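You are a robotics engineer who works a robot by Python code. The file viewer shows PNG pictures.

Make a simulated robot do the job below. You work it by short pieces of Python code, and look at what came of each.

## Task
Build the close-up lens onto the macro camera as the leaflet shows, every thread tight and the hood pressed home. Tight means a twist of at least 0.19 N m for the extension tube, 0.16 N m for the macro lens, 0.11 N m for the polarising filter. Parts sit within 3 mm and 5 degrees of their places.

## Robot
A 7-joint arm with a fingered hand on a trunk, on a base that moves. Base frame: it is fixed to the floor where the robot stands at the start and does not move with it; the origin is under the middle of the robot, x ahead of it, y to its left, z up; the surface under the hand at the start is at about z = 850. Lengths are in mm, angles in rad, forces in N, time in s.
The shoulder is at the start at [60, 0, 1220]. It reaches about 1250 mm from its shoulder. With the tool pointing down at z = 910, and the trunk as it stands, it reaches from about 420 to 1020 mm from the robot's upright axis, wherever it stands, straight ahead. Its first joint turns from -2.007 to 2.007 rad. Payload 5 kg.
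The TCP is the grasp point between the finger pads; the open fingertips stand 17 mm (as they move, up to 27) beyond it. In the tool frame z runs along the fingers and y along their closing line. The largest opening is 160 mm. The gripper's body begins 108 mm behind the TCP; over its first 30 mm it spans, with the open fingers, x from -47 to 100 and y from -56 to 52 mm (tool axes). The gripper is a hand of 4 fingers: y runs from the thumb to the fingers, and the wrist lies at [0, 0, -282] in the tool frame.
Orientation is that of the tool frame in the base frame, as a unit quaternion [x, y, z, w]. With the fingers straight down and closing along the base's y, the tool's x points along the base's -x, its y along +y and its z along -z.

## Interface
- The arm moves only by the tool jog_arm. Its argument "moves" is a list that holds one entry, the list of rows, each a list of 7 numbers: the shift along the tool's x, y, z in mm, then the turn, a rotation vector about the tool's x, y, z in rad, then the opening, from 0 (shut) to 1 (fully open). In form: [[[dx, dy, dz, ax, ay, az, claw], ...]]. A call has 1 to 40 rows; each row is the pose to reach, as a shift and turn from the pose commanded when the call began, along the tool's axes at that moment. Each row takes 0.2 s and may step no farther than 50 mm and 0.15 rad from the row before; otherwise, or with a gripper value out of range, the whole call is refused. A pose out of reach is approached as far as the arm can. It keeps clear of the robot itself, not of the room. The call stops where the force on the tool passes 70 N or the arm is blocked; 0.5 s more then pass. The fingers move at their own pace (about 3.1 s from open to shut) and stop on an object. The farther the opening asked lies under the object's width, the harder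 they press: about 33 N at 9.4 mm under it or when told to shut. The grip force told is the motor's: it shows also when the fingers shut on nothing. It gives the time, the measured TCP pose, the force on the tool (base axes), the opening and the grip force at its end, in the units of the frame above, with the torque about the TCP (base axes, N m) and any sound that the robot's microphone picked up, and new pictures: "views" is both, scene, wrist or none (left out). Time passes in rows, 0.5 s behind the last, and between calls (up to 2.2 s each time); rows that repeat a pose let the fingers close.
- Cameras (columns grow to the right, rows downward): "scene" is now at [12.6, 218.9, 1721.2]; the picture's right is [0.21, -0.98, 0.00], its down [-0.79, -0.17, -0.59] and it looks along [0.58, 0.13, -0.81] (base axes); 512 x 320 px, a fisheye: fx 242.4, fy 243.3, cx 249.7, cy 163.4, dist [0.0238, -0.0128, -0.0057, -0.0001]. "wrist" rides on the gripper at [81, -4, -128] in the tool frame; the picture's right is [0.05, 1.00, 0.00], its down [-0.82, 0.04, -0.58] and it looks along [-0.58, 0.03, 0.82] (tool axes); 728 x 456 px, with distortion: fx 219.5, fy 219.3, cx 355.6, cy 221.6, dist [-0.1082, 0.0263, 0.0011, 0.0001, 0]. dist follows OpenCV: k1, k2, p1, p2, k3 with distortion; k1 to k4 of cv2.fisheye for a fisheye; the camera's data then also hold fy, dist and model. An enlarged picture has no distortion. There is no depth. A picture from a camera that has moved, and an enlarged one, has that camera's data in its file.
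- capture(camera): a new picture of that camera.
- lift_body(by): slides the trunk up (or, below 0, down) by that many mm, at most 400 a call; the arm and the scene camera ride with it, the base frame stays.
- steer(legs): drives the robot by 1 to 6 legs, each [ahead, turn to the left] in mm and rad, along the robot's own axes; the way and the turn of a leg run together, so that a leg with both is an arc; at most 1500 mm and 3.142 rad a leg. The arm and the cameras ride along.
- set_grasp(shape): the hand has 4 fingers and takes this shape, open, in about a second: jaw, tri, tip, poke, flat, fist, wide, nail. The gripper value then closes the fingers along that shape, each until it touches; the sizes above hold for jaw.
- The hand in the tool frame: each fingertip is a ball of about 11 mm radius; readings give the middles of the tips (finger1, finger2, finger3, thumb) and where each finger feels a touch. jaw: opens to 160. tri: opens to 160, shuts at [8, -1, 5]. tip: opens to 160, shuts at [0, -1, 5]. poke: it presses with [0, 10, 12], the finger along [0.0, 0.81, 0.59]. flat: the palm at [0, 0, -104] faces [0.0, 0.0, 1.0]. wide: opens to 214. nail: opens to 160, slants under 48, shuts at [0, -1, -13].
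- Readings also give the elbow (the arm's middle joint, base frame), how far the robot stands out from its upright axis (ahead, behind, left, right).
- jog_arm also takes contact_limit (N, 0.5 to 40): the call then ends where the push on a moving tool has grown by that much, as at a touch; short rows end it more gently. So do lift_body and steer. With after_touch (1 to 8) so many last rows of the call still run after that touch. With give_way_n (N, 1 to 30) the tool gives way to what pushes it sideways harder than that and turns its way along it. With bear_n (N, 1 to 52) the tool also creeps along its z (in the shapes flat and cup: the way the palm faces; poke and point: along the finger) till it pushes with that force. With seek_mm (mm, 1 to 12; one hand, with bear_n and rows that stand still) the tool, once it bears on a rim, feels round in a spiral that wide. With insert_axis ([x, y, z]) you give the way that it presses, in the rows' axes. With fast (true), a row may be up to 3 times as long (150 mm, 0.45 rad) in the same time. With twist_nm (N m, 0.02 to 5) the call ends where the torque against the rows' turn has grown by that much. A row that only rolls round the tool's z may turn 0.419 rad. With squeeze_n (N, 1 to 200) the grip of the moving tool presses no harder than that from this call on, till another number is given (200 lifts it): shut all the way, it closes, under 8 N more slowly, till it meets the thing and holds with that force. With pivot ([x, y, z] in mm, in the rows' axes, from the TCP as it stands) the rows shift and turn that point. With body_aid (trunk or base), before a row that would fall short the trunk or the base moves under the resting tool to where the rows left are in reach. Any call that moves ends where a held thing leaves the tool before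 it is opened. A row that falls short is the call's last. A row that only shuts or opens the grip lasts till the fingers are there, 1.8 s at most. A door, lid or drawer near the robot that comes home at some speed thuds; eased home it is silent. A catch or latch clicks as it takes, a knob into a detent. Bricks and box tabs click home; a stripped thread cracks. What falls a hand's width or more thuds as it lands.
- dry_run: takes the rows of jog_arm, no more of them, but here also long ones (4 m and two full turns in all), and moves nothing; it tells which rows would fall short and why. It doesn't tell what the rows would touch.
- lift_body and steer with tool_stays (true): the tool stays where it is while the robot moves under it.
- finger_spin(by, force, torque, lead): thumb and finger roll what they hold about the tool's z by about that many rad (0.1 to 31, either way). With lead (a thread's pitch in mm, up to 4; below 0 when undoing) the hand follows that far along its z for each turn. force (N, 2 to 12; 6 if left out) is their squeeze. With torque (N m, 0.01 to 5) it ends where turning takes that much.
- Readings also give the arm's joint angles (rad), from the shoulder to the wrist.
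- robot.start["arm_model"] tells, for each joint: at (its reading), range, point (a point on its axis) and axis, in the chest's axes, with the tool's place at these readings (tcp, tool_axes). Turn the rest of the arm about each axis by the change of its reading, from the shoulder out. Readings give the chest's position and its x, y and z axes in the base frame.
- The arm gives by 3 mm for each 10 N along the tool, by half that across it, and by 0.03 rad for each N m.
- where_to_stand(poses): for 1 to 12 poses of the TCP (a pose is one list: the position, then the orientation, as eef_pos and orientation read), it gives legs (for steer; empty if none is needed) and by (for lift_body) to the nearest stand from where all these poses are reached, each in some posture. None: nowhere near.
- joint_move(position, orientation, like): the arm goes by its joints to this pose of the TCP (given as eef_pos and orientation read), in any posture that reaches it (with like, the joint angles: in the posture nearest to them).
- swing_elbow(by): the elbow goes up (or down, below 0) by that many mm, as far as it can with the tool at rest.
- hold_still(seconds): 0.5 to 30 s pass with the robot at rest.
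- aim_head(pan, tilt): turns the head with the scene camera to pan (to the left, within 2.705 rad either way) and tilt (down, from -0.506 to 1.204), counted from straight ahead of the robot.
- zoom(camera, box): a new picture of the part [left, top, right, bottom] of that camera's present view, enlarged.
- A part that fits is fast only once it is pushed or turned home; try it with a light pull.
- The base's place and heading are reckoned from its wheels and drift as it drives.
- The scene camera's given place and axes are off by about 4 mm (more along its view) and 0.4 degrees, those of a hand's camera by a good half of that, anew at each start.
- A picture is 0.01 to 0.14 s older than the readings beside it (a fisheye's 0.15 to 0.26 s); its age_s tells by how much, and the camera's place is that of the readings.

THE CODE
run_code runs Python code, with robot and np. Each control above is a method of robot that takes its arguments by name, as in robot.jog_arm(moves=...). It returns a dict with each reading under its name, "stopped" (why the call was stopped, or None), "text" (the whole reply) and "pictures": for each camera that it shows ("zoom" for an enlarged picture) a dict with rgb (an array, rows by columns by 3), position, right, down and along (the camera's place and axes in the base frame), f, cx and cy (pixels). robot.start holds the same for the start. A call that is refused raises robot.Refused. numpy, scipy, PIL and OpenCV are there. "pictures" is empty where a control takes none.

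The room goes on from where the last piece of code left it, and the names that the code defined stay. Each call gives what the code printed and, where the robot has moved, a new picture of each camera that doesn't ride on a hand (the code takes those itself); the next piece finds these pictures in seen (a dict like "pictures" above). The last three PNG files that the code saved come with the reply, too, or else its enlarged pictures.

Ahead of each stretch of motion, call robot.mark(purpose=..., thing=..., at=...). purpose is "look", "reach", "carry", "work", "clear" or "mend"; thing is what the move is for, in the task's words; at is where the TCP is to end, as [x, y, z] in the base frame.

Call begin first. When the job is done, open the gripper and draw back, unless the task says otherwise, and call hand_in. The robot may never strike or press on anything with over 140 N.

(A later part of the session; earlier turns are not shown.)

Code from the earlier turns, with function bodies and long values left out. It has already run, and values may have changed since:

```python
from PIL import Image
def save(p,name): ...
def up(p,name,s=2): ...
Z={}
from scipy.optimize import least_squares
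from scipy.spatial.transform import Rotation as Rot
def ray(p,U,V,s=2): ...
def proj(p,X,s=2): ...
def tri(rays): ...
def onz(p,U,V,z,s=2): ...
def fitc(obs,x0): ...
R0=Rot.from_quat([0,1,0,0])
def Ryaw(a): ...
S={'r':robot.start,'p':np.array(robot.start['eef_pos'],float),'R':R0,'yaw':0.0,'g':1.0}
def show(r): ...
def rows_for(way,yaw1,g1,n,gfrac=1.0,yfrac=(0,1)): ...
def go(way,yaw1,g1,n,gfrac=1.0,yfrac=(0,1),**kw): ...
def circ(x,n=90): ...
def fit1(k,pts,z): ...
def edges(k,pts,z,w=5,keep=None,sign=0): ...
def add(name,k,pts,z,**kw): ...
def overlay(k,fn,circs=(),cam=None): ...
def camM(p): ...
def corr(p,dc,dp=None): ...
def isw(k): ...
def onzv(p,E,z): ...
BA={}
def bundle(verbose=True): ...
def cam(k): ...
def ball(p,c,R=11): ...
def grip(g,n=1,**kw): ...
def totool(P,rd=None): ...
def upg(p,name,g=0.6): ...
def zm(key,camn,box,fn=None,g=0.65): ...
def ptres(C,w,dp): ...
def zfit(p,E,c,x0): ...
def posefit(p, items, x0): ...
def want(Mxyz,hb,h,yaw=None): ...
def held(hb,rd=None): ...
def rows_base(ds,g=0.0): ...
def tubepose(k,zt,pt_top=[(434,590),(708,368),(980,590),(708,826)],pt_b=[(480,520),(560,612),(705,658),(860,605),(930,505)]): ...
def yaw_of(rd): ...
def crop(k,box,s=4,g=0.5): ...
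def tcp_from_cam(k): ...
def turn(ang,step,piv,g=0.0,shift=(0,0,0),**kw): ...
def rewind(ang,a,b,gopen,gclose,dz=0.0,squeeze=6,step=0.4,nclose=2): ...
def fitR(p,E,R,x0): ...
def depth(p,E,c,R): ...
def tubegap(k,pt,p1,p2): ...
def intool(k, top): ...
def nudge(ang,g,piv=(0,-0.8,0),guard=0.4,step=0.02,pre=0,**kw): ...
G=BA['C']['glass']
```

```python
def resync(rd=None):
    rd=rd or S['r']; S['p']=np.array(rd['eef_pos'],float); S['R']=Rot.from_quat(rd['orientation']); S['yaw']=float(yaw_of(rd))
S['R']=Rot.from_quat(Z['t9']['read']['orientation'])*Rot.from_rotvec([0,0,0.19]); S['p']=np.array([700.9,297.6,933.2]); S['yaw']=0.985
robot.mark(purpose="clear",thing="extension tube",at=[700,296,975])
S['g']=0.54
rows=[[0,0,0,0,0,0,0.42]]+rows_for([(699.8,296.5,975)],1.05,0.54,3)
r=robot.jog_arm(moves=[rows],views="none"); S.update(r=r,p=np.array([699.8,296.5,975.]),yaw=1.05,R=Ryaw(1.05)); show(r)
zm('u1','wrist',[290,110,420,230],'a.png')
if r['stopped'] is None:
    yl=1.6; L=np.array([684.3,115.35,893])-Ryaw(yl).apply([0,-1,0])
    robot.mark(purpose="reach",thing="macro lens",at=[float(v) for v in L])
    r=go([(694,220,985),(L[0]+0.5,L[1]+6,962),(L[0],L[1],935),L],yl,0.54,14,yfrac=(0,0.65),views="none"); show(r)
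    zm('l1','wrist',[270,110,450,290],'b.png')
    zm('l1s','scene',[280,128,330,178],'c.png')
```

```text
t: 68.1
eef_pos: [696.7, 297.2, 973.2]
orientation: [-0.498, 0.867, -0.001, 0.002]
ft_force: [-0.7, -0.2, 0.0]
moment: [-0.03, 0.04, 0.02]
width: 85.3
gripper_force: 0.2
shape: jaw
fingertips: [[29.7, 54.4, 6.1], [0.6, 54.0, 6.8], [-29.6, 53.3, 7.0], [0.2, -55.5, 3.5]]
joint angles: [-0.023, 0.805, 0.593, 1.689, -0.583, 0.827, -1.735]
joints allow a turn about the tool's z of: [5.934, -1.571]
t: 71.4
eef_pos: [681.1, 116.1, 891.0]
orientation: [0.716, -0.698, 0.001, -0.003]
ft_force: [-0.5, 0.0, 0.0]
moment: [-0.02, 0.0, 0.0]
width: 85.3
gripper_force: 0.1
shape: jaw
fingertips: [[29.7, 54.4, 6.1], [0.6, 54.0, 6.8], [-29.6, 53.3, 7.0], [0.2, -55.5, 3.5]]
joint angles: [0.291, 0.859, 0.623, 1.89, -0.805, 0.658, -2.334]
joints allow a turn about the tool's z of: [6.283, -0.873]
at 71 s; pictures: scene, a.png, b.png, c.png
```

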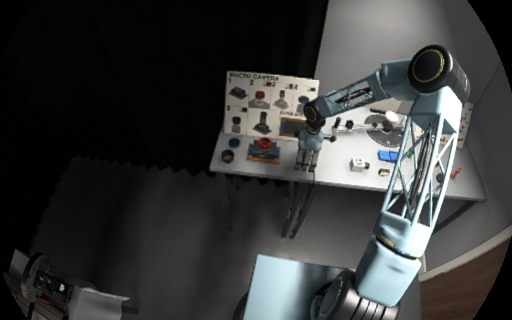

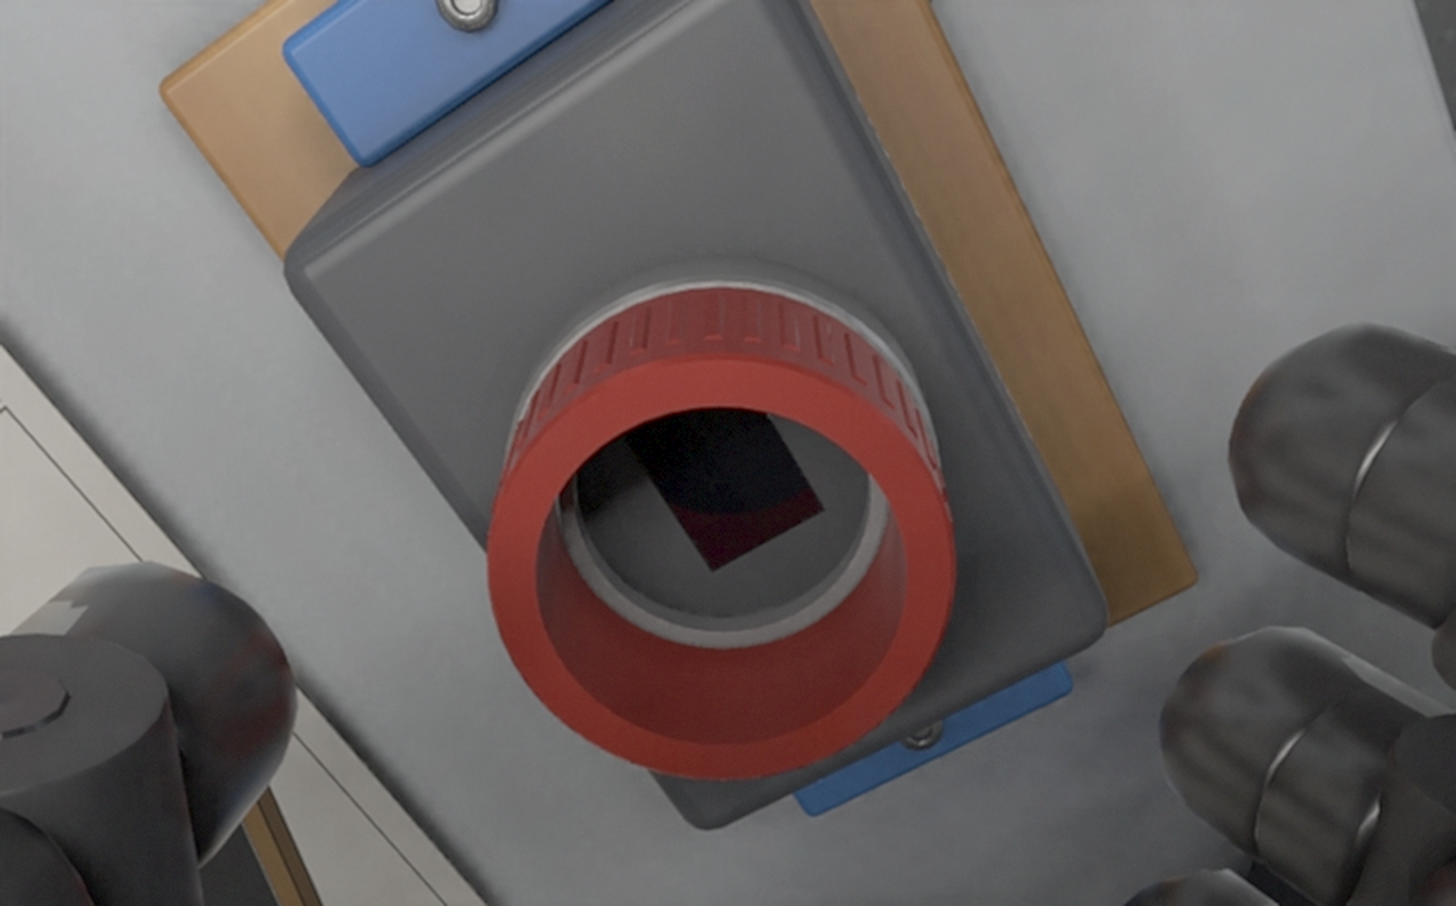

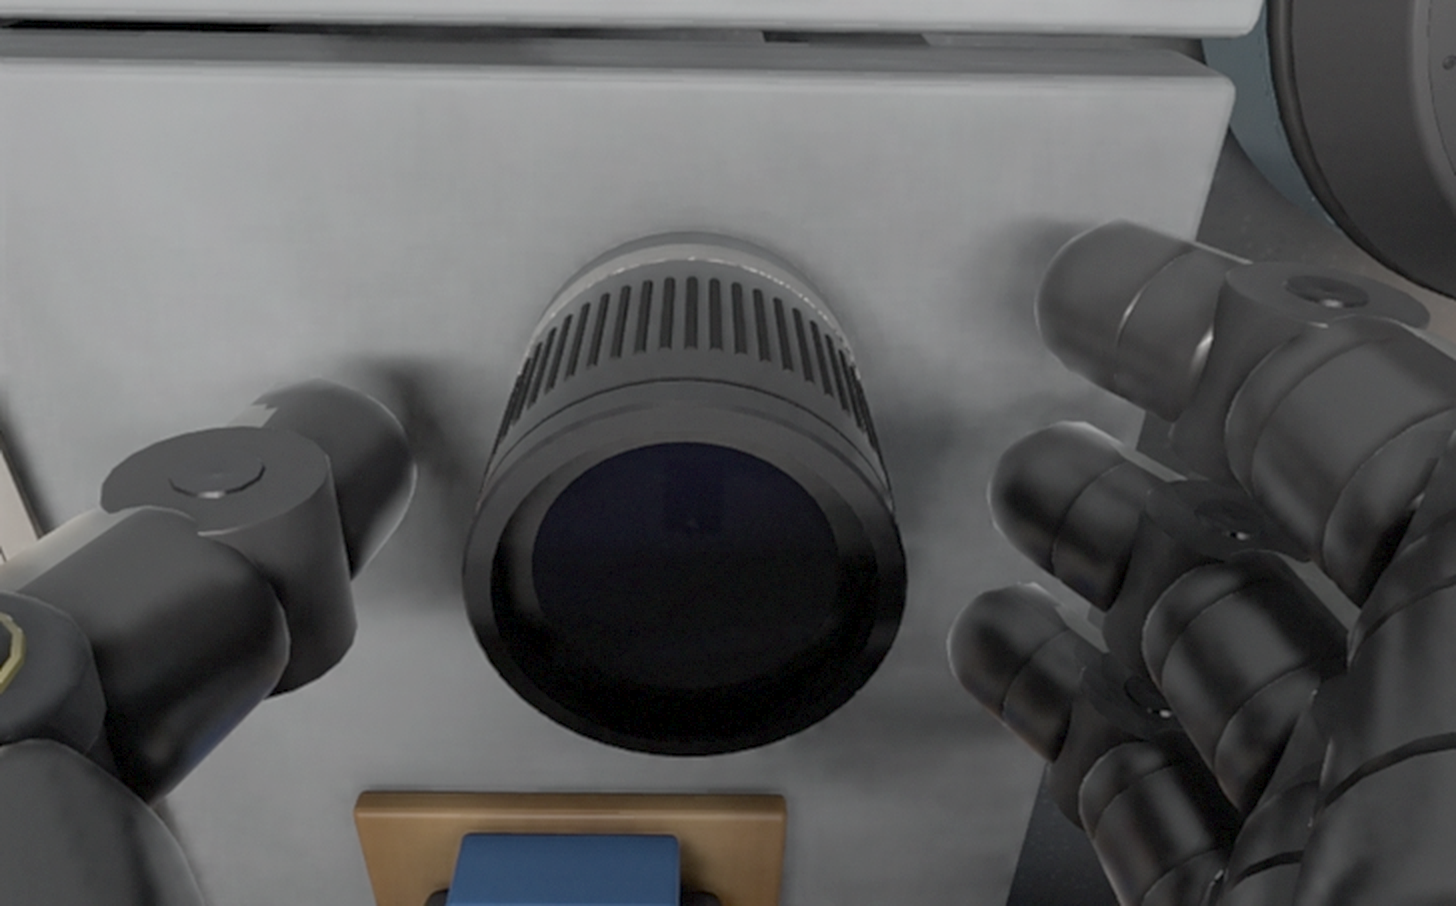

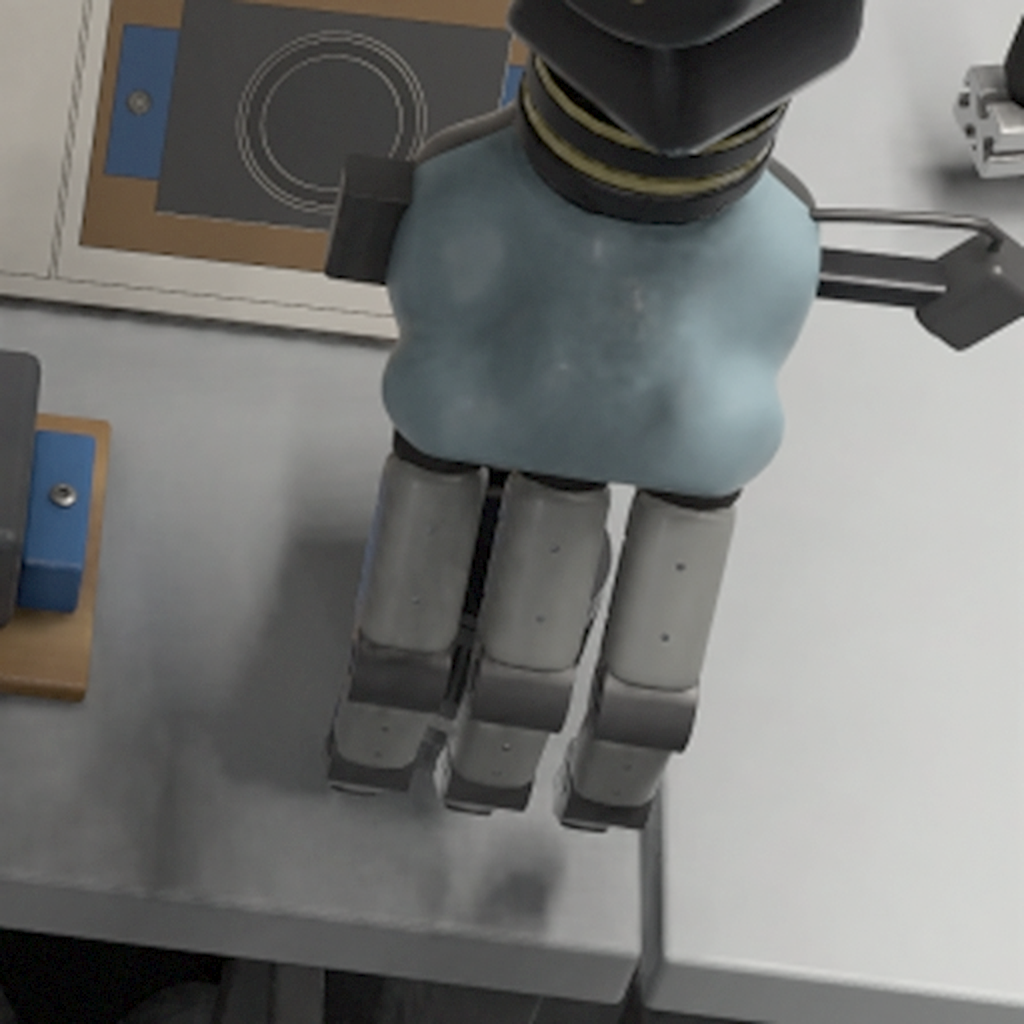

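```python
Z['l1c']=cam('l1')
e=edges('l1c',[(463,580),(560,725),(690,756),(850,700),(908,580)],915.2,w=6,keep=lambda u,v:v>590)
e2=edges('l1c',[(532,560),(600,462),(688,442),(780,468),(838,560)],910.3,w=6,keep=lambda u,v:v<530)
c1=fitR(Z['l1c'],e,27.85,[684,115,915]); c2=fitR(Z['l1c'],e2,19.81,[684,115,910]); print(c1,intool('l1',c1),c2,intool('l1',c2))
print(tcp_from_cam('l1'),tcp_from_cam('u1'))
Mt=R0.inv().as_matrix()@camM(Z['wR'])
def R_from_cam(k): 
    u,_,vt=np.linalg.svd(camM(Z[k])@np.linalg.inv(Mt)); return Rot.from_matrix(u@vt)
for k in ('wR','h1T','c1T','c3T','t5','t6','t9','t12','u1','l1'): print(k,R_from_cam(k).apply([0,0,-1])[:2]*1000,Rot.from_quat(Z[k]['read']['orientation']).apply([0,0,-1])[:2]*1000)
```

```text
l1c 61 [684.96 113.56 915.2   27.49] 0.04
l1c 46 [684.97 113.64 910.3   19.7 ] 0.02
[684.91 114.6  913.82] [  0.33  -3.16 -22.3 ] [684.95 114.08 909.69] [  0.86  -3.17 -18.16]
[682.15 115.04 891.6 ] [698.02 297.13 976.39]
wR [-0.  0.] [0. 0.]
h1T [0.28 3.29] [-0.21  1.99]
c1T [-3.34  1.06] [-1.57  1.24]
c3T [-0.86  0.17] [ 1.57 -1.24]
t5 [0.49 0.85] [1.24 1.57]
t6 [-2.8  -2.22] [-3.75 -2.43]
t9 [-5.13 -4.06] [-2.78 -6.66]
t12 [-4.02 -4.91] [-5.14 -7.32]
u1 [-5.33  2.82] [-4.47 -0.26]
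l1 [-4.51 -1.9 ] [-5.62 -2.9 ]
at 71 s; pictures: none, as the robot has not moved
```

```python
def tilted(yaw,t):   # tool pose whose upward axis leans by t (mrad in base x, y)
    return Rot.from_rotvec([-t[1]*1e-3,t[0]*1e-3,0])*Ryaw(yaw)
S['R']=tilted(1.6,(-4.7,-1.5)); S['p']=np.array([682.0,115.3,891.4])
p1=S['p']+Ryaw(1.6).apply([0.5,-2.2,0])
row=rows_for([p1],1.6,0.54,1)[0]
rows=[row[:6]+[0.48]]+[row[:6]+[0.08]]*5
r=robot.jog_arm(moves=[rows],squeeze_n=15,views="none"); S.update(r=r,p=p1,R=Ryaw(1.6),g=0.08); show(r)
zm('l2','wrist',[270,110,450,290],'a.png')
```

```text
t: 73.2
eef_pos: [683.2, 115.1, 891.9]
orientation: [0.716, -0.698, -0.002, 0.002]
ft_force: [0.5, -0.1, 0.6]
mean force: [0.43, 0.01, 0.19]
moment: [0.0, 0.03, -0.02]
width: 41.2
gripper_force: 14.8
shape: jaw
fingertips: [[30.2, 22.0, 5.0], [0.0, 37.3, 7.4], [-30.5, 23.0, 6.2], [-0.6, -34.8, 4.7]]
touch: [[22.8, 16.7, 5.4], [0.4, 30.4, 7.3], [-23.1, 17.3, 5.4], [-1.4, -25.7, 4.5]]
joint angles: [0.293, 0.866, 0.627, 1.878, -0.798, 0.674, -2.344]
joints allow a turn about the tool's z of: [6.283, -0.873]
at 73 s; pictures: scene, a.png
```

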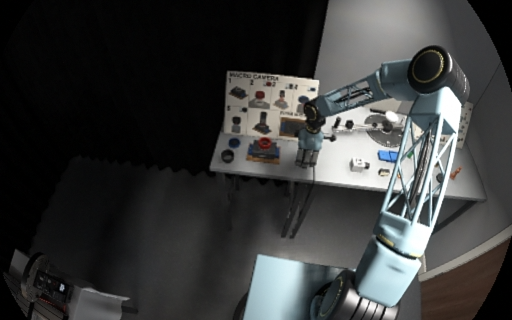

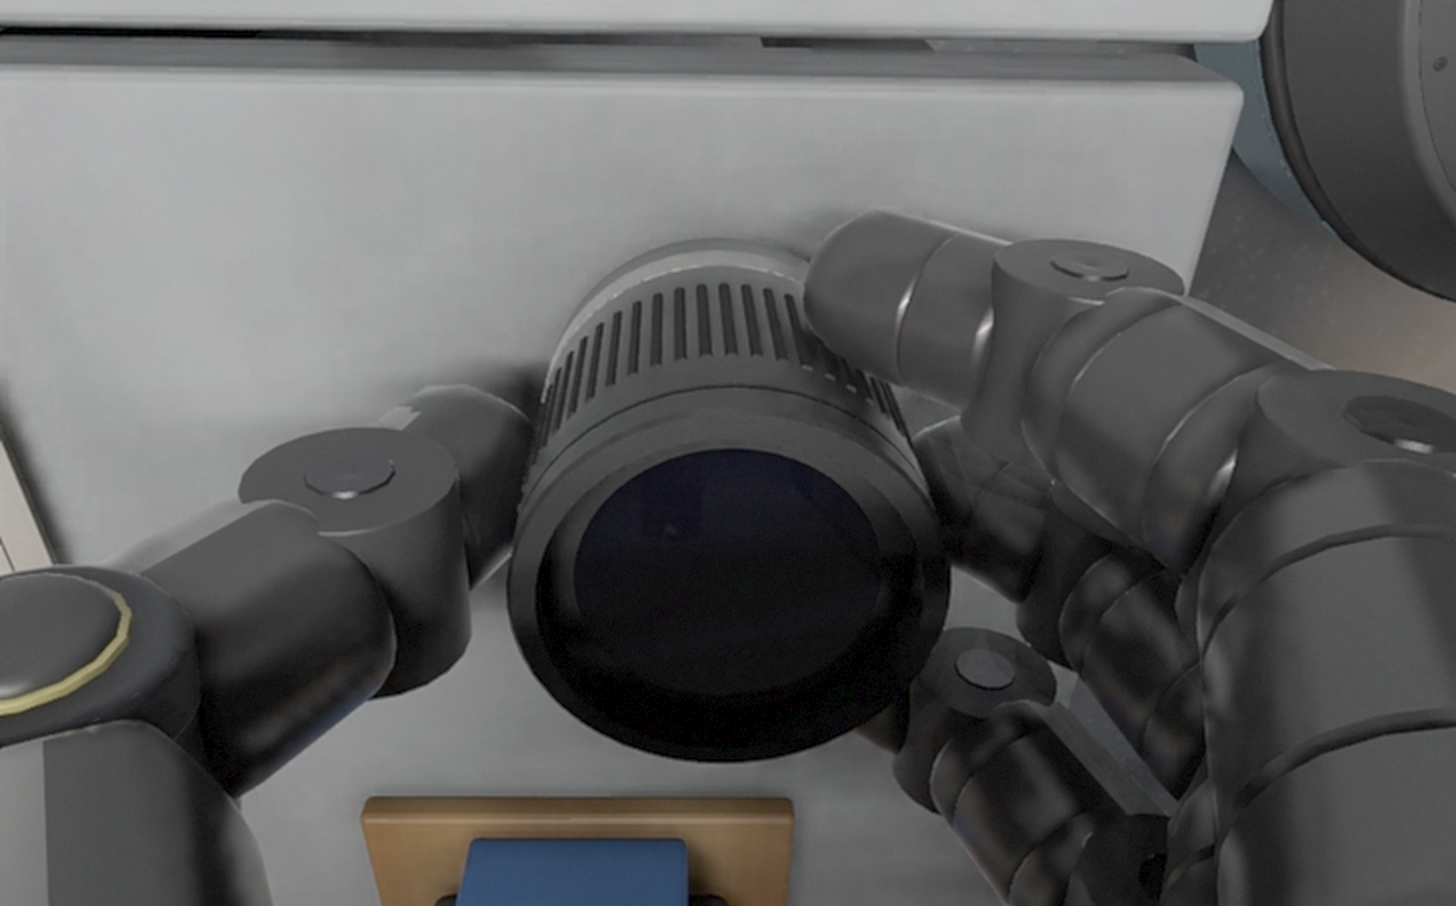

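```python
AX=np.array([699.25,296.3]); yw=2.25
tg=np.r_[AX,992]-Ryaw(yw).apply([0,0.8,0])
robot.mark(purpose="carry",thing="macro lens",at=[float(tg[0]),float(tg[1]),975])
way=[(684.5,118,925),(688,160,985),(695,240,1006),tg]
print(robot.dry_run(moves=[rows_for(way,yw,0.08,13,yfrac=(0.15,1))])['text'])
r=go(way,yw,0.08,13,yfrac=(0.15,1),views="none"); show(r)
zm('l3','wrist',[290,120,430,270],'a.png')
zm('l3s','scene',[238,112,290,164],'b.png')
```

```text
every row is in reach
fingertips at the last pose, as now bent (base frame): [[701.0, 260.0, 989.0], [670.0, 274.0, 987.0], [663.0, 306.0, 988.0], [727.0, 319.0, 989.0]]
t: 76.3
eef_pos: [701.2, 296.2, 992.9]
orientation: [0.901, -0.435, -0.003, 0.0]
ft_force: [-0.3, 1.0, -1.5]
moment: [0.02, 0.02, -0.01]
width: 41.2
gripper_force: 14.9
shape: jaw
fingertips: [[30.2, 22.0, 5.0], [0.0, 37.3, 7.4], [-30.5, 23.0, 6.2], [-0.6, -34.8, 4.7]]
touch: [[23.5, 17.5, 5.3], [-0.3, 30.1, 7.8], [-24.0, 17.5, 5.8], [-1.8, -26.2, 3.6]]
joint angles: [0.143, 0.892, 0.862, 1.67, -0.792, 0.97, -2.8]
joints allow a turn about the tool's z of: [6.283, -0.349]
at 76 s; pictures: scene, a.png, b.png
```

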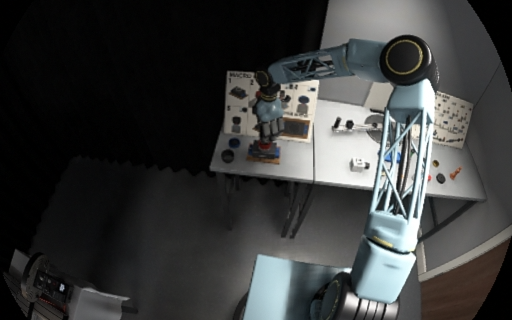

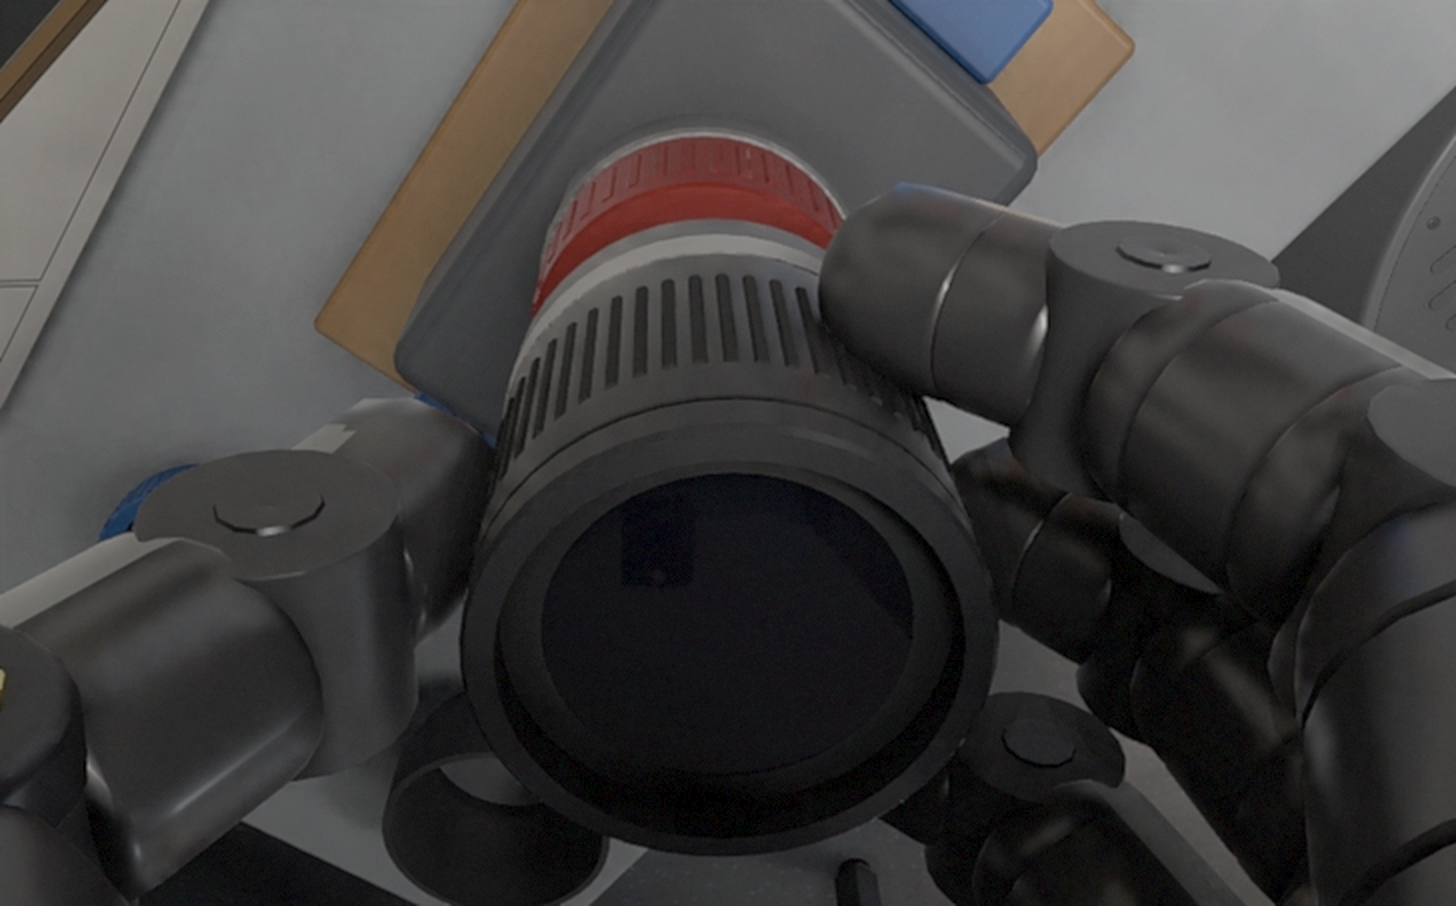

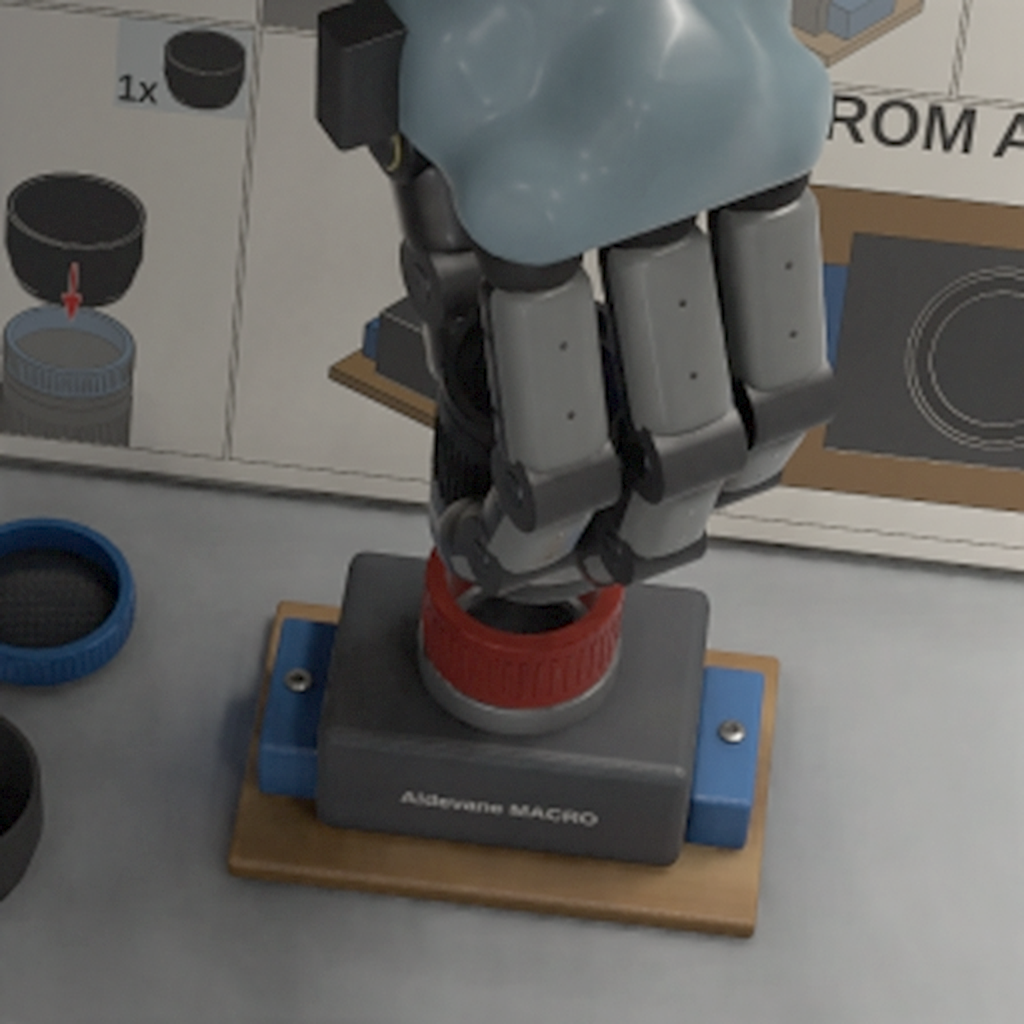

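```python
p=Z['l1c']; top1=np.array([684.95,114.0,914.6])
eo1=edges('l1c',[(463,580),(560,725),(690,756),(850,700),(908,580)],914.6,w=6,keep=lambda u,v:v>560)
eg1=edges('l1c',[(532,560),(600,462),(688,442),(780,468),(838,560)],909.7,w=6,keep=lambda u,v:v<545)
eb1=edges('l1c',[(560,292),(620,246),(690,232),(770,250),(825,300)],856,w=4,keep=lambda u,v:v<285)
el1=edges('l1c',[(520,445),(600,395),(685,380),(780,398),(855,452)],906,w=4,keep=lambda u,v:v<440)
x,s=posefit(p,[(eo1,0,27.85),(eg1,4.85,19.81)],[685,114,914.6]); print(x[:3],np.degrees(x[3:]),s)
def f(x): 
    return np.r_[np.hypot(*(onzv(p,eo1,x[2])[:,:2]-x[:2]).T)-27.85,np.hypot(*(onzv(p,eg1,x[2]-x[3])[:,:2]-x[:2]).T)-19.81]
rr=least_squares(f,[685,114,914,4.8]); top1=rr.x[:3]; dg=rr.x[3]; print(rr.x,np.std(rr.fun))
print('bottom',zfit(p,eb1,top1,[856,28]),'line',zfit(p,el1,top1,[906,28]))
for R in (27.85,28.2): print(R,top1[2]-depth(p,eb1,top1,R))
db=top1[2]-depth(p,eb1,top1,27.85); dl=top1[2]-depth(p,el1,top1,27.85)
Z['l3c']=cam('l3'); q=Z['l3c']
eo=edges('l3c',[(461,640),(560,805),(725,856),(900,800),(999,640)],1015,w=6,keep=lambda u,v:v>620)
eg=edges('l3c',[(541,620),(620,500),(728,473),(840,503),(914,620)],1010,w=6,keep=lambda u,v:v<600)
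eb=edges('l3c',[(560,285),(630,235),(710,219),(780,229),(820,247)],957,w=4,keep=lambda u,v:v<280 and u<815)
el=edges('l3c',[(520,485),(610,418),(725,397),(840,420),(920,480)],1006,w=4,keep=lambda u,v:v<470)
x,s=posefit(q,[(eo,0,27.85),(eg,dg,19.81),(eb,db,27.85)],[699,296,1015]); print('held',x[:3],np.degrees(x[3:]),s)
n=np.array([x[3],x[4],1.]);n/=np.linalg.norm(n); bot=x[:3]-66*n; print('bottom',bot,intool('l3',bot),intool('l3',x[:3]))
er=edges('l3c',[(580,190),(630,152),(700,138),(770,152),(825,195)],912.5,w=3,keep=lambda u,v:v<190)
ert=edges('l3c',[(560,250),(620,203),(700,182),(780,198),(830,232)],936,w=4,keep=lambda u,v:v<240 and u<820)
for zt in (936.6,): 
    rr=least_squares(lambda c:np.hypot(*(onzv(q,er,zt-24.2)[:,:2]-c[:2]).T)-26.85,[699,296]); print('tube',rr.x)
print(tcp_from_cam('l3'))
```

```text
l1c 62 [684.93 114.03 914.6   27.63] 0.03
l1c 48 [684.95 114.08 909.7   19.81] 0.02
l1c 26 [684.78 114.86 856.    28.31] 0.03
l1c 29 [684.79 116.83 906.    28.61] 0.02
[684.94 114.4  913.95] [ 0.07 -0.14] 0.037787316559922235
[684.93 114.43 913.98   4.95] 0.04026552447462953
bottom (array([856.45,  28.02]), np.float64(0.05475451235382089)) line (array([909.29,  27.77]), np.float64(0.02057991262299129))
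27.85 58.137743691831815
28.2 56.88557724734369
l3c 60 [ 697.82  295.94 1015.     28.58] 0.12
l3c 51 [ 697.94  295.42 1010.     20.35] 0.05
l3c 23 [698.65 296.25 957.    28.64] 0.02
l3c 24 [ 695.93  298.06 1006.     29.94] 0.1
held [ 699.44  293.84 1017.96] [-0.47 -1.28] 0.05617115551339708
bottom [699.98 295.32 951.97] [-0.04  0.97 42.82] [  0.45   2.4  -23.16]
l3c 28 [699.49 297.03 912.5   27.03] 0.03
l3c 28 [699.5  296.85 936.    26.92] 0.02
tube [699.59 296.89]
[700.78 295.72 994.85]
at 76 s; pictures: none, as the robot has not moved
```

```python
cx,cy=-0.4,1.4
ds=[(cx*0.6,cy*0.6,-4),(cx,cy,-8),(cx,cy,-11)]+[(cx,cy,-z) for z in np.arange(12.5,22.1,1.2)]
r=robot.jog_arm(moves=[rows_base(ds,0.08)],contact_limit=4,views="none"); S['r']=r; show(r)
zm('l4','wrist',[290,120,430,270],'a.png')
```

```text
t: 78.6
eef_pos: [700.3, 298.2, 977.3]
orientation: [0.902, -0.432, -0.004, 0.001]
ft_force: [3.5, -0.7, -0.4]
moment: [0.0, 0.06, -0.01]
width: 41.5
gripper_force: 14.8
shape: jaw
fingertips: [[29.7, 21.2, 4.4], [0.0, 37.3, 7.4], [-30.2, 21.6, 3.7], [-0.7, -36.3, 4.3]]
touch: [[22.8, 16.8, 4.3], [1.6, 30.4, 5.6], [-23.6, 16.8, 4.8], [-0.5, -25.5, 4.5]]
joint angles: [0.133, 0.911, 0.85, 1.67, -0.806, 0.955, -2.798]
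joints allow a turn about the tool's z of: [6.283, -0.349]
stopped in row 9: the force on the tool changed by as much as was asked; the commanded pose now lies on the row's line, as far along as the tool got
at 79 s; pictures: scene, a.png
```

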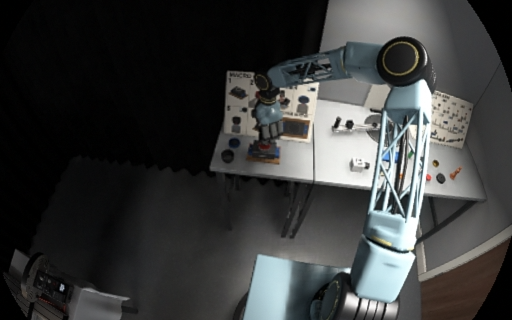

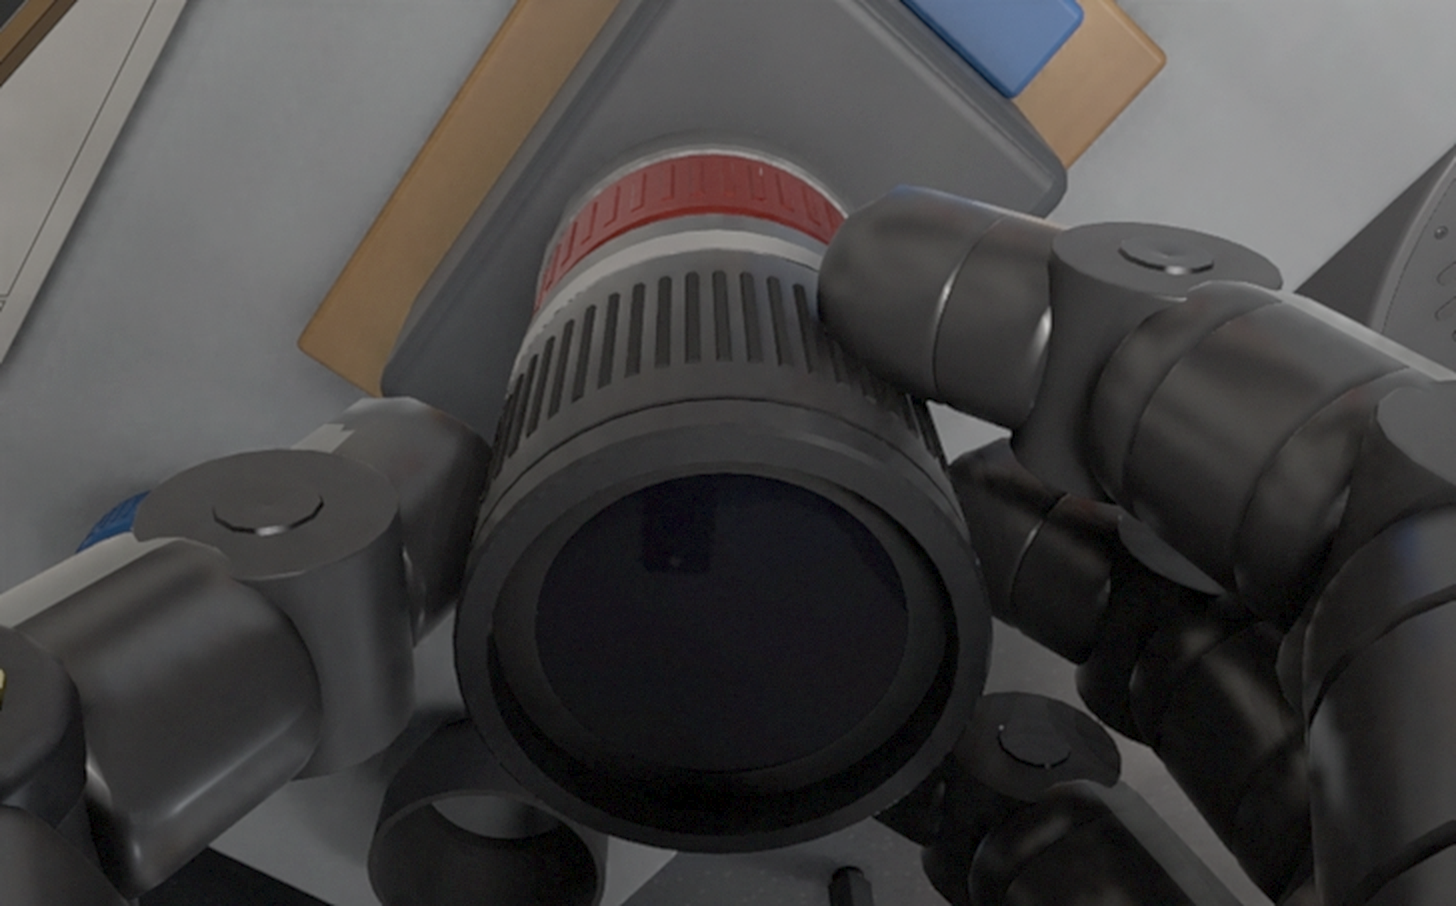

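```python
def lenspose(k,zt,po,pg,pb,pr,vo=620,vg=600):
    Z[k+'c']=cam(k); q=Z[k+'c']
    eo=edges(k+'c',po,zt,w=8,keep=lambda u,v:v>vo); eg=edges(k+'c',pg,zt-5,w=8,keep=lambda u,v:v<vg)
    eb=edges(k+'c',pb,zt-58,w=4,keep=lambda u,v:v<275 and u<812)
    x,s=posefit(q,[(eo,0,27.85),(eg,dg,19.81),(eb,db,27.85)],[699,296,zt]); n=np.array([x[3],x[4],1.]);n/=np.linalg.norm(n); bot=x[:3]-66*n
    print('top',x[:3],'tilt',np.degrees(x[3:]),round(s,3),'bottom',bot,'tool',intool(k,bot),intool(k,x[:3]))
    er=edges(k+'c',pr,912.5,w=3,keep=lambda u,v:v<205)
    rr=least_squares(lambda c:np.hypot(*(onzv(q,er,912.4)[:,:2]-c[:2]).T)-26.85,[699,296]); print('tube',rr.x,'lens top above tube foot if coaxial',x[2]-depth(q,er,x[:3]-60*n,26.85))
    return x
x=lenspose('l4',1000,[(454,640),(555,803),(720,852),(895,797),(992,640)],[(537,620),(616,500),(722,473),(835,503),(908,620)],[(560,280),(630,230),(710,214),(780,225),(820,243)],[(575,210),(630,168),(705,154),(775,168),(830,208)])
```

```text
l4c 49 [ 699.42  297.   1000.     27.95] 0.06
l4c 50 [699.38 297.01 995.    20.01] 0.02
l4c 25 [700.04 296.41 942.    27.43] 0.02
top [ 699.78  296.59 1000.59] tilt [-0.03 -0.04] 0.054 bottom [699.81 296.64 934.59] tool [ 0.69  1.36 43.  ] [  0.4    1.65 -22.99]
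l4c 28 [699.92 296.64 912.5   26.75] 0.03
tube [699.83 296.74] lens top above tube foot if coaxial 87.96531066098112
at 79 s; pictures: none, as the robot has not moved
```

```python
robot.mark(purpose="work",thing="macro lens",at=[700,297,974])
r=turn(6.6,0.3,[0.55,1.3,0],g=0.08,shift=(0.6,0,0),squeeze_n=8,bear_n=2,twist_nm=0.12)
zm('l5','wrist',[290,120,430,270],'a.png')
```

```text
t: 85.2
eef_pos: [699.6, 299.0, 977.9]
orientation: [0.821, -0.571, 0.0, 0.003]
ft_force: [0.4, -2.0, -0.1]
moment: [0.0, 0.02, 0.06]
width: 42.0
gripper_force: 7.9
shape: jaw
fingertips: [[29.4, 21.8, 5.0], [-0.5, 37.4, 5.8], [-30.2, 22.7, 5.9], [-0.7, -36.3, 4.3]]
touch: [[21.6, 17.4, 5.2], [1.4, 29.1, 5.5], [-23.1, 16.7, 6.5], [-0.7, -26.5, 3.5]]
joint angles: [-0.916, 0.846, -0.7, 1.67, 0.668, 0.885, 2.723]
joints allow a turn about the tool's z of: [0.524, -6.283]
yaw -4.35 turned 6.6
at 85 s; pictures: scene, a.png
```

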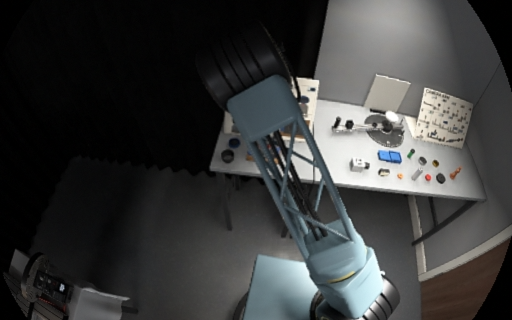

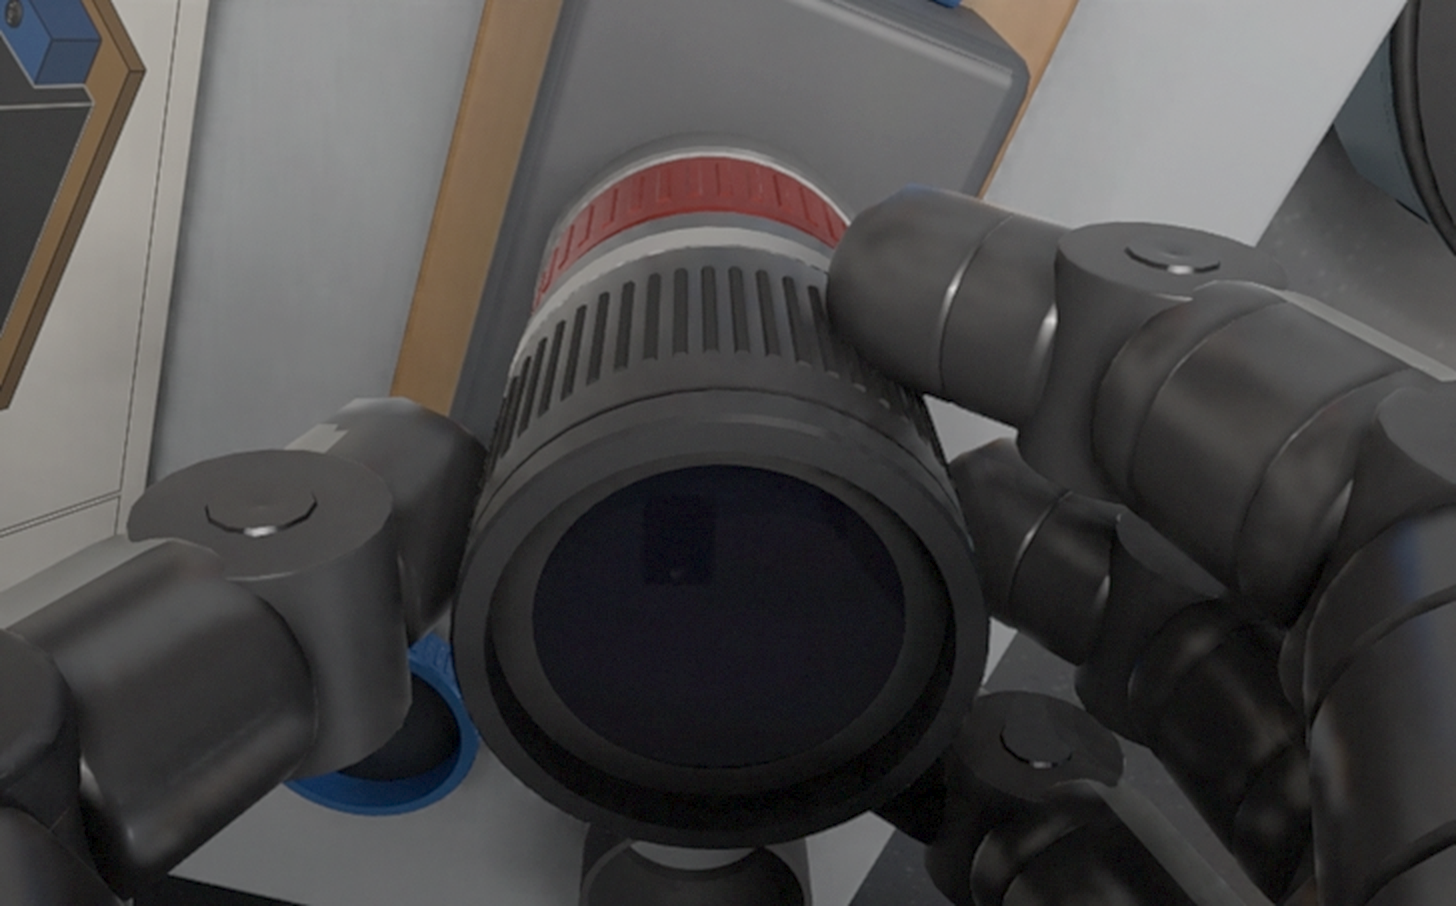

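```python
x=lenspose('l5',1000,[(451,632),(552,797),(718,848),(893,792),(989,632)],[(533,612),(612,492),(719,465),(832,495),(905,612)],[(560,277),(630,227),(710,211),(780,222),(820,240)],[(575,213),(630,171),(705,157),(775,171),(830,211)])
Image.fromarray(np.vstack([crop('l4',(560,120,860,290),g=0.6),crop('l5',(560,120,860,290),g=0.6)])).save('a.png')
```

```text
l5c 50 [ 698.37  297.47 1000.     27.93] 0.05
l5c 51 [698.34 297.46 995.    19.97] 0.02
l5c 24 [698.63 296.79 942.    27.35] 0.02
top [ 698.54  297.09 1000.42] tilt [ 0.1  -0.13] 0.045 bottom [698.42 297.23 934.42] tool [ 0.67  1.12 43.29] [  1.09   1.35 -22.7 ]
l5c 28 [698.37 297.33 912.5   26.71] 0.02
tube [698.3 297.5] lens top above tube foot if coaxial 86.86269180411182
at 85 s; pictures: a.png
```

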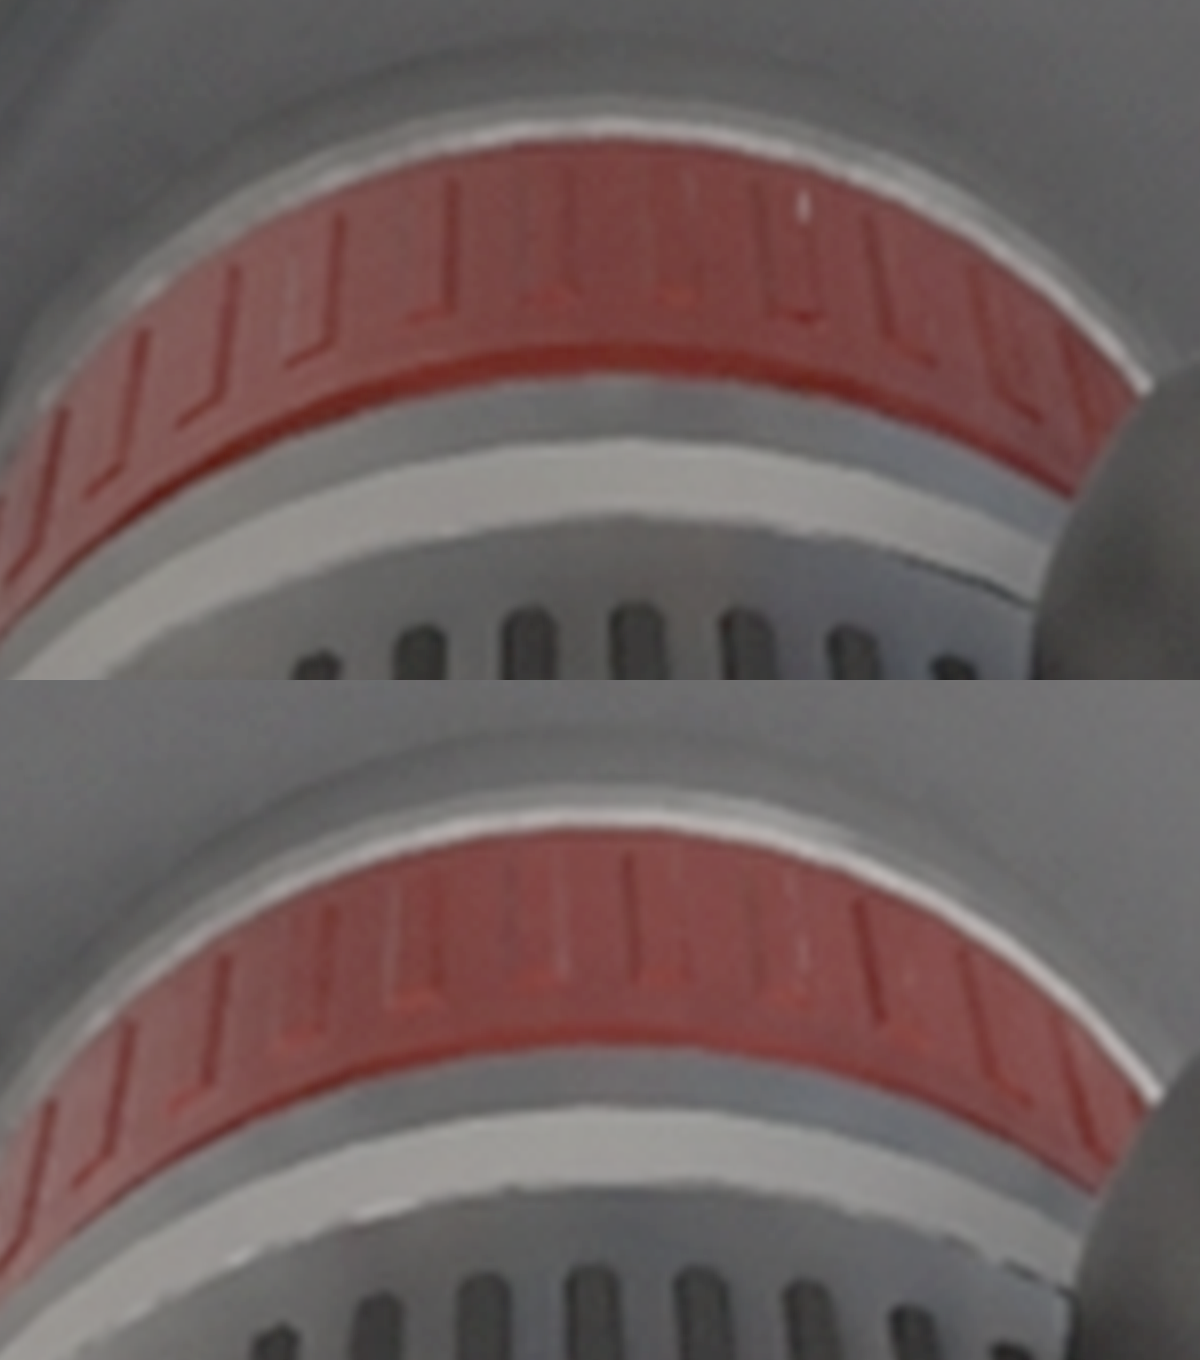

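```python
r=rewind(6.6,(0.8,1.2),(0,-0.5),0.43,0.25,dz=0,squeeze=8)
if r['stopped'] is None and r['gripper_force']>5:
    zm('l6','wrist',[290,120,430,270],'a.png')
    r=turn(6.6,0.3,[0,-0.5,0],g=0.25,twist_nm=0.11)
    zm('l7','wrist',[290,120,430,270],'b.png')
```

```text
t: 91.9
eef_pos: [699.5, 298.6, 977.2]
orientation: [0.902, -0.433, -0.001, 0.001]
ft_force: [1.5, 1.2, -0.4]
mean force: [0.82, 1.0, 0.19]
moment: [-0.02, 0.0, 0.0]
width: 47.4
gripper_force: 8.1
shape: jaw
fingertips: [[29.7, 30.2, 5.0], [-0.6, 36.8, 6.4], [-29.7, 30.7, 5.3], [-1.0, -37.2, 3.6]]
touch: [-, [0.5, 28.1, 6.3], -, [-0.1, -26.9, 3.8]]
joint angles: [0.136, 0.913, 0.855, 1.677, -0.822, 0.951, -2.782]
joints allow a turn about the tool's z of: [6.283, -0.349]
t: 96.8
eef_pos: [699.7, 298.2, 977.4]
orientation: [0.821, -0.571, -0.001, 0.001]
ft_force: [0.9, 2.5, 0.7]
moment: [0.0, 0.02, 0.04]
width: 45.1
gripper_force: 7.8
shape: jaw
fingertips: [[29.4, 28.7, 5.8], [-0.6, 36.8, 6.4], [-30.3, 29.4, 6.6], [-1.0, -37.2, 3.6]]
touch: [-, [-0.9, 27.6, 6.6], -, [-0.3, -26.8, 3.6]]
joint angles: [-0.909, 0.841, -0.691, 1.677, 0.667, 0.878, 2.724]
joints allow a turn about the tool's z of: [0.524, -6.283]
yaw -4.35 turned 6.6
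at 97 s; pictures: scene, a.png, b.png
```

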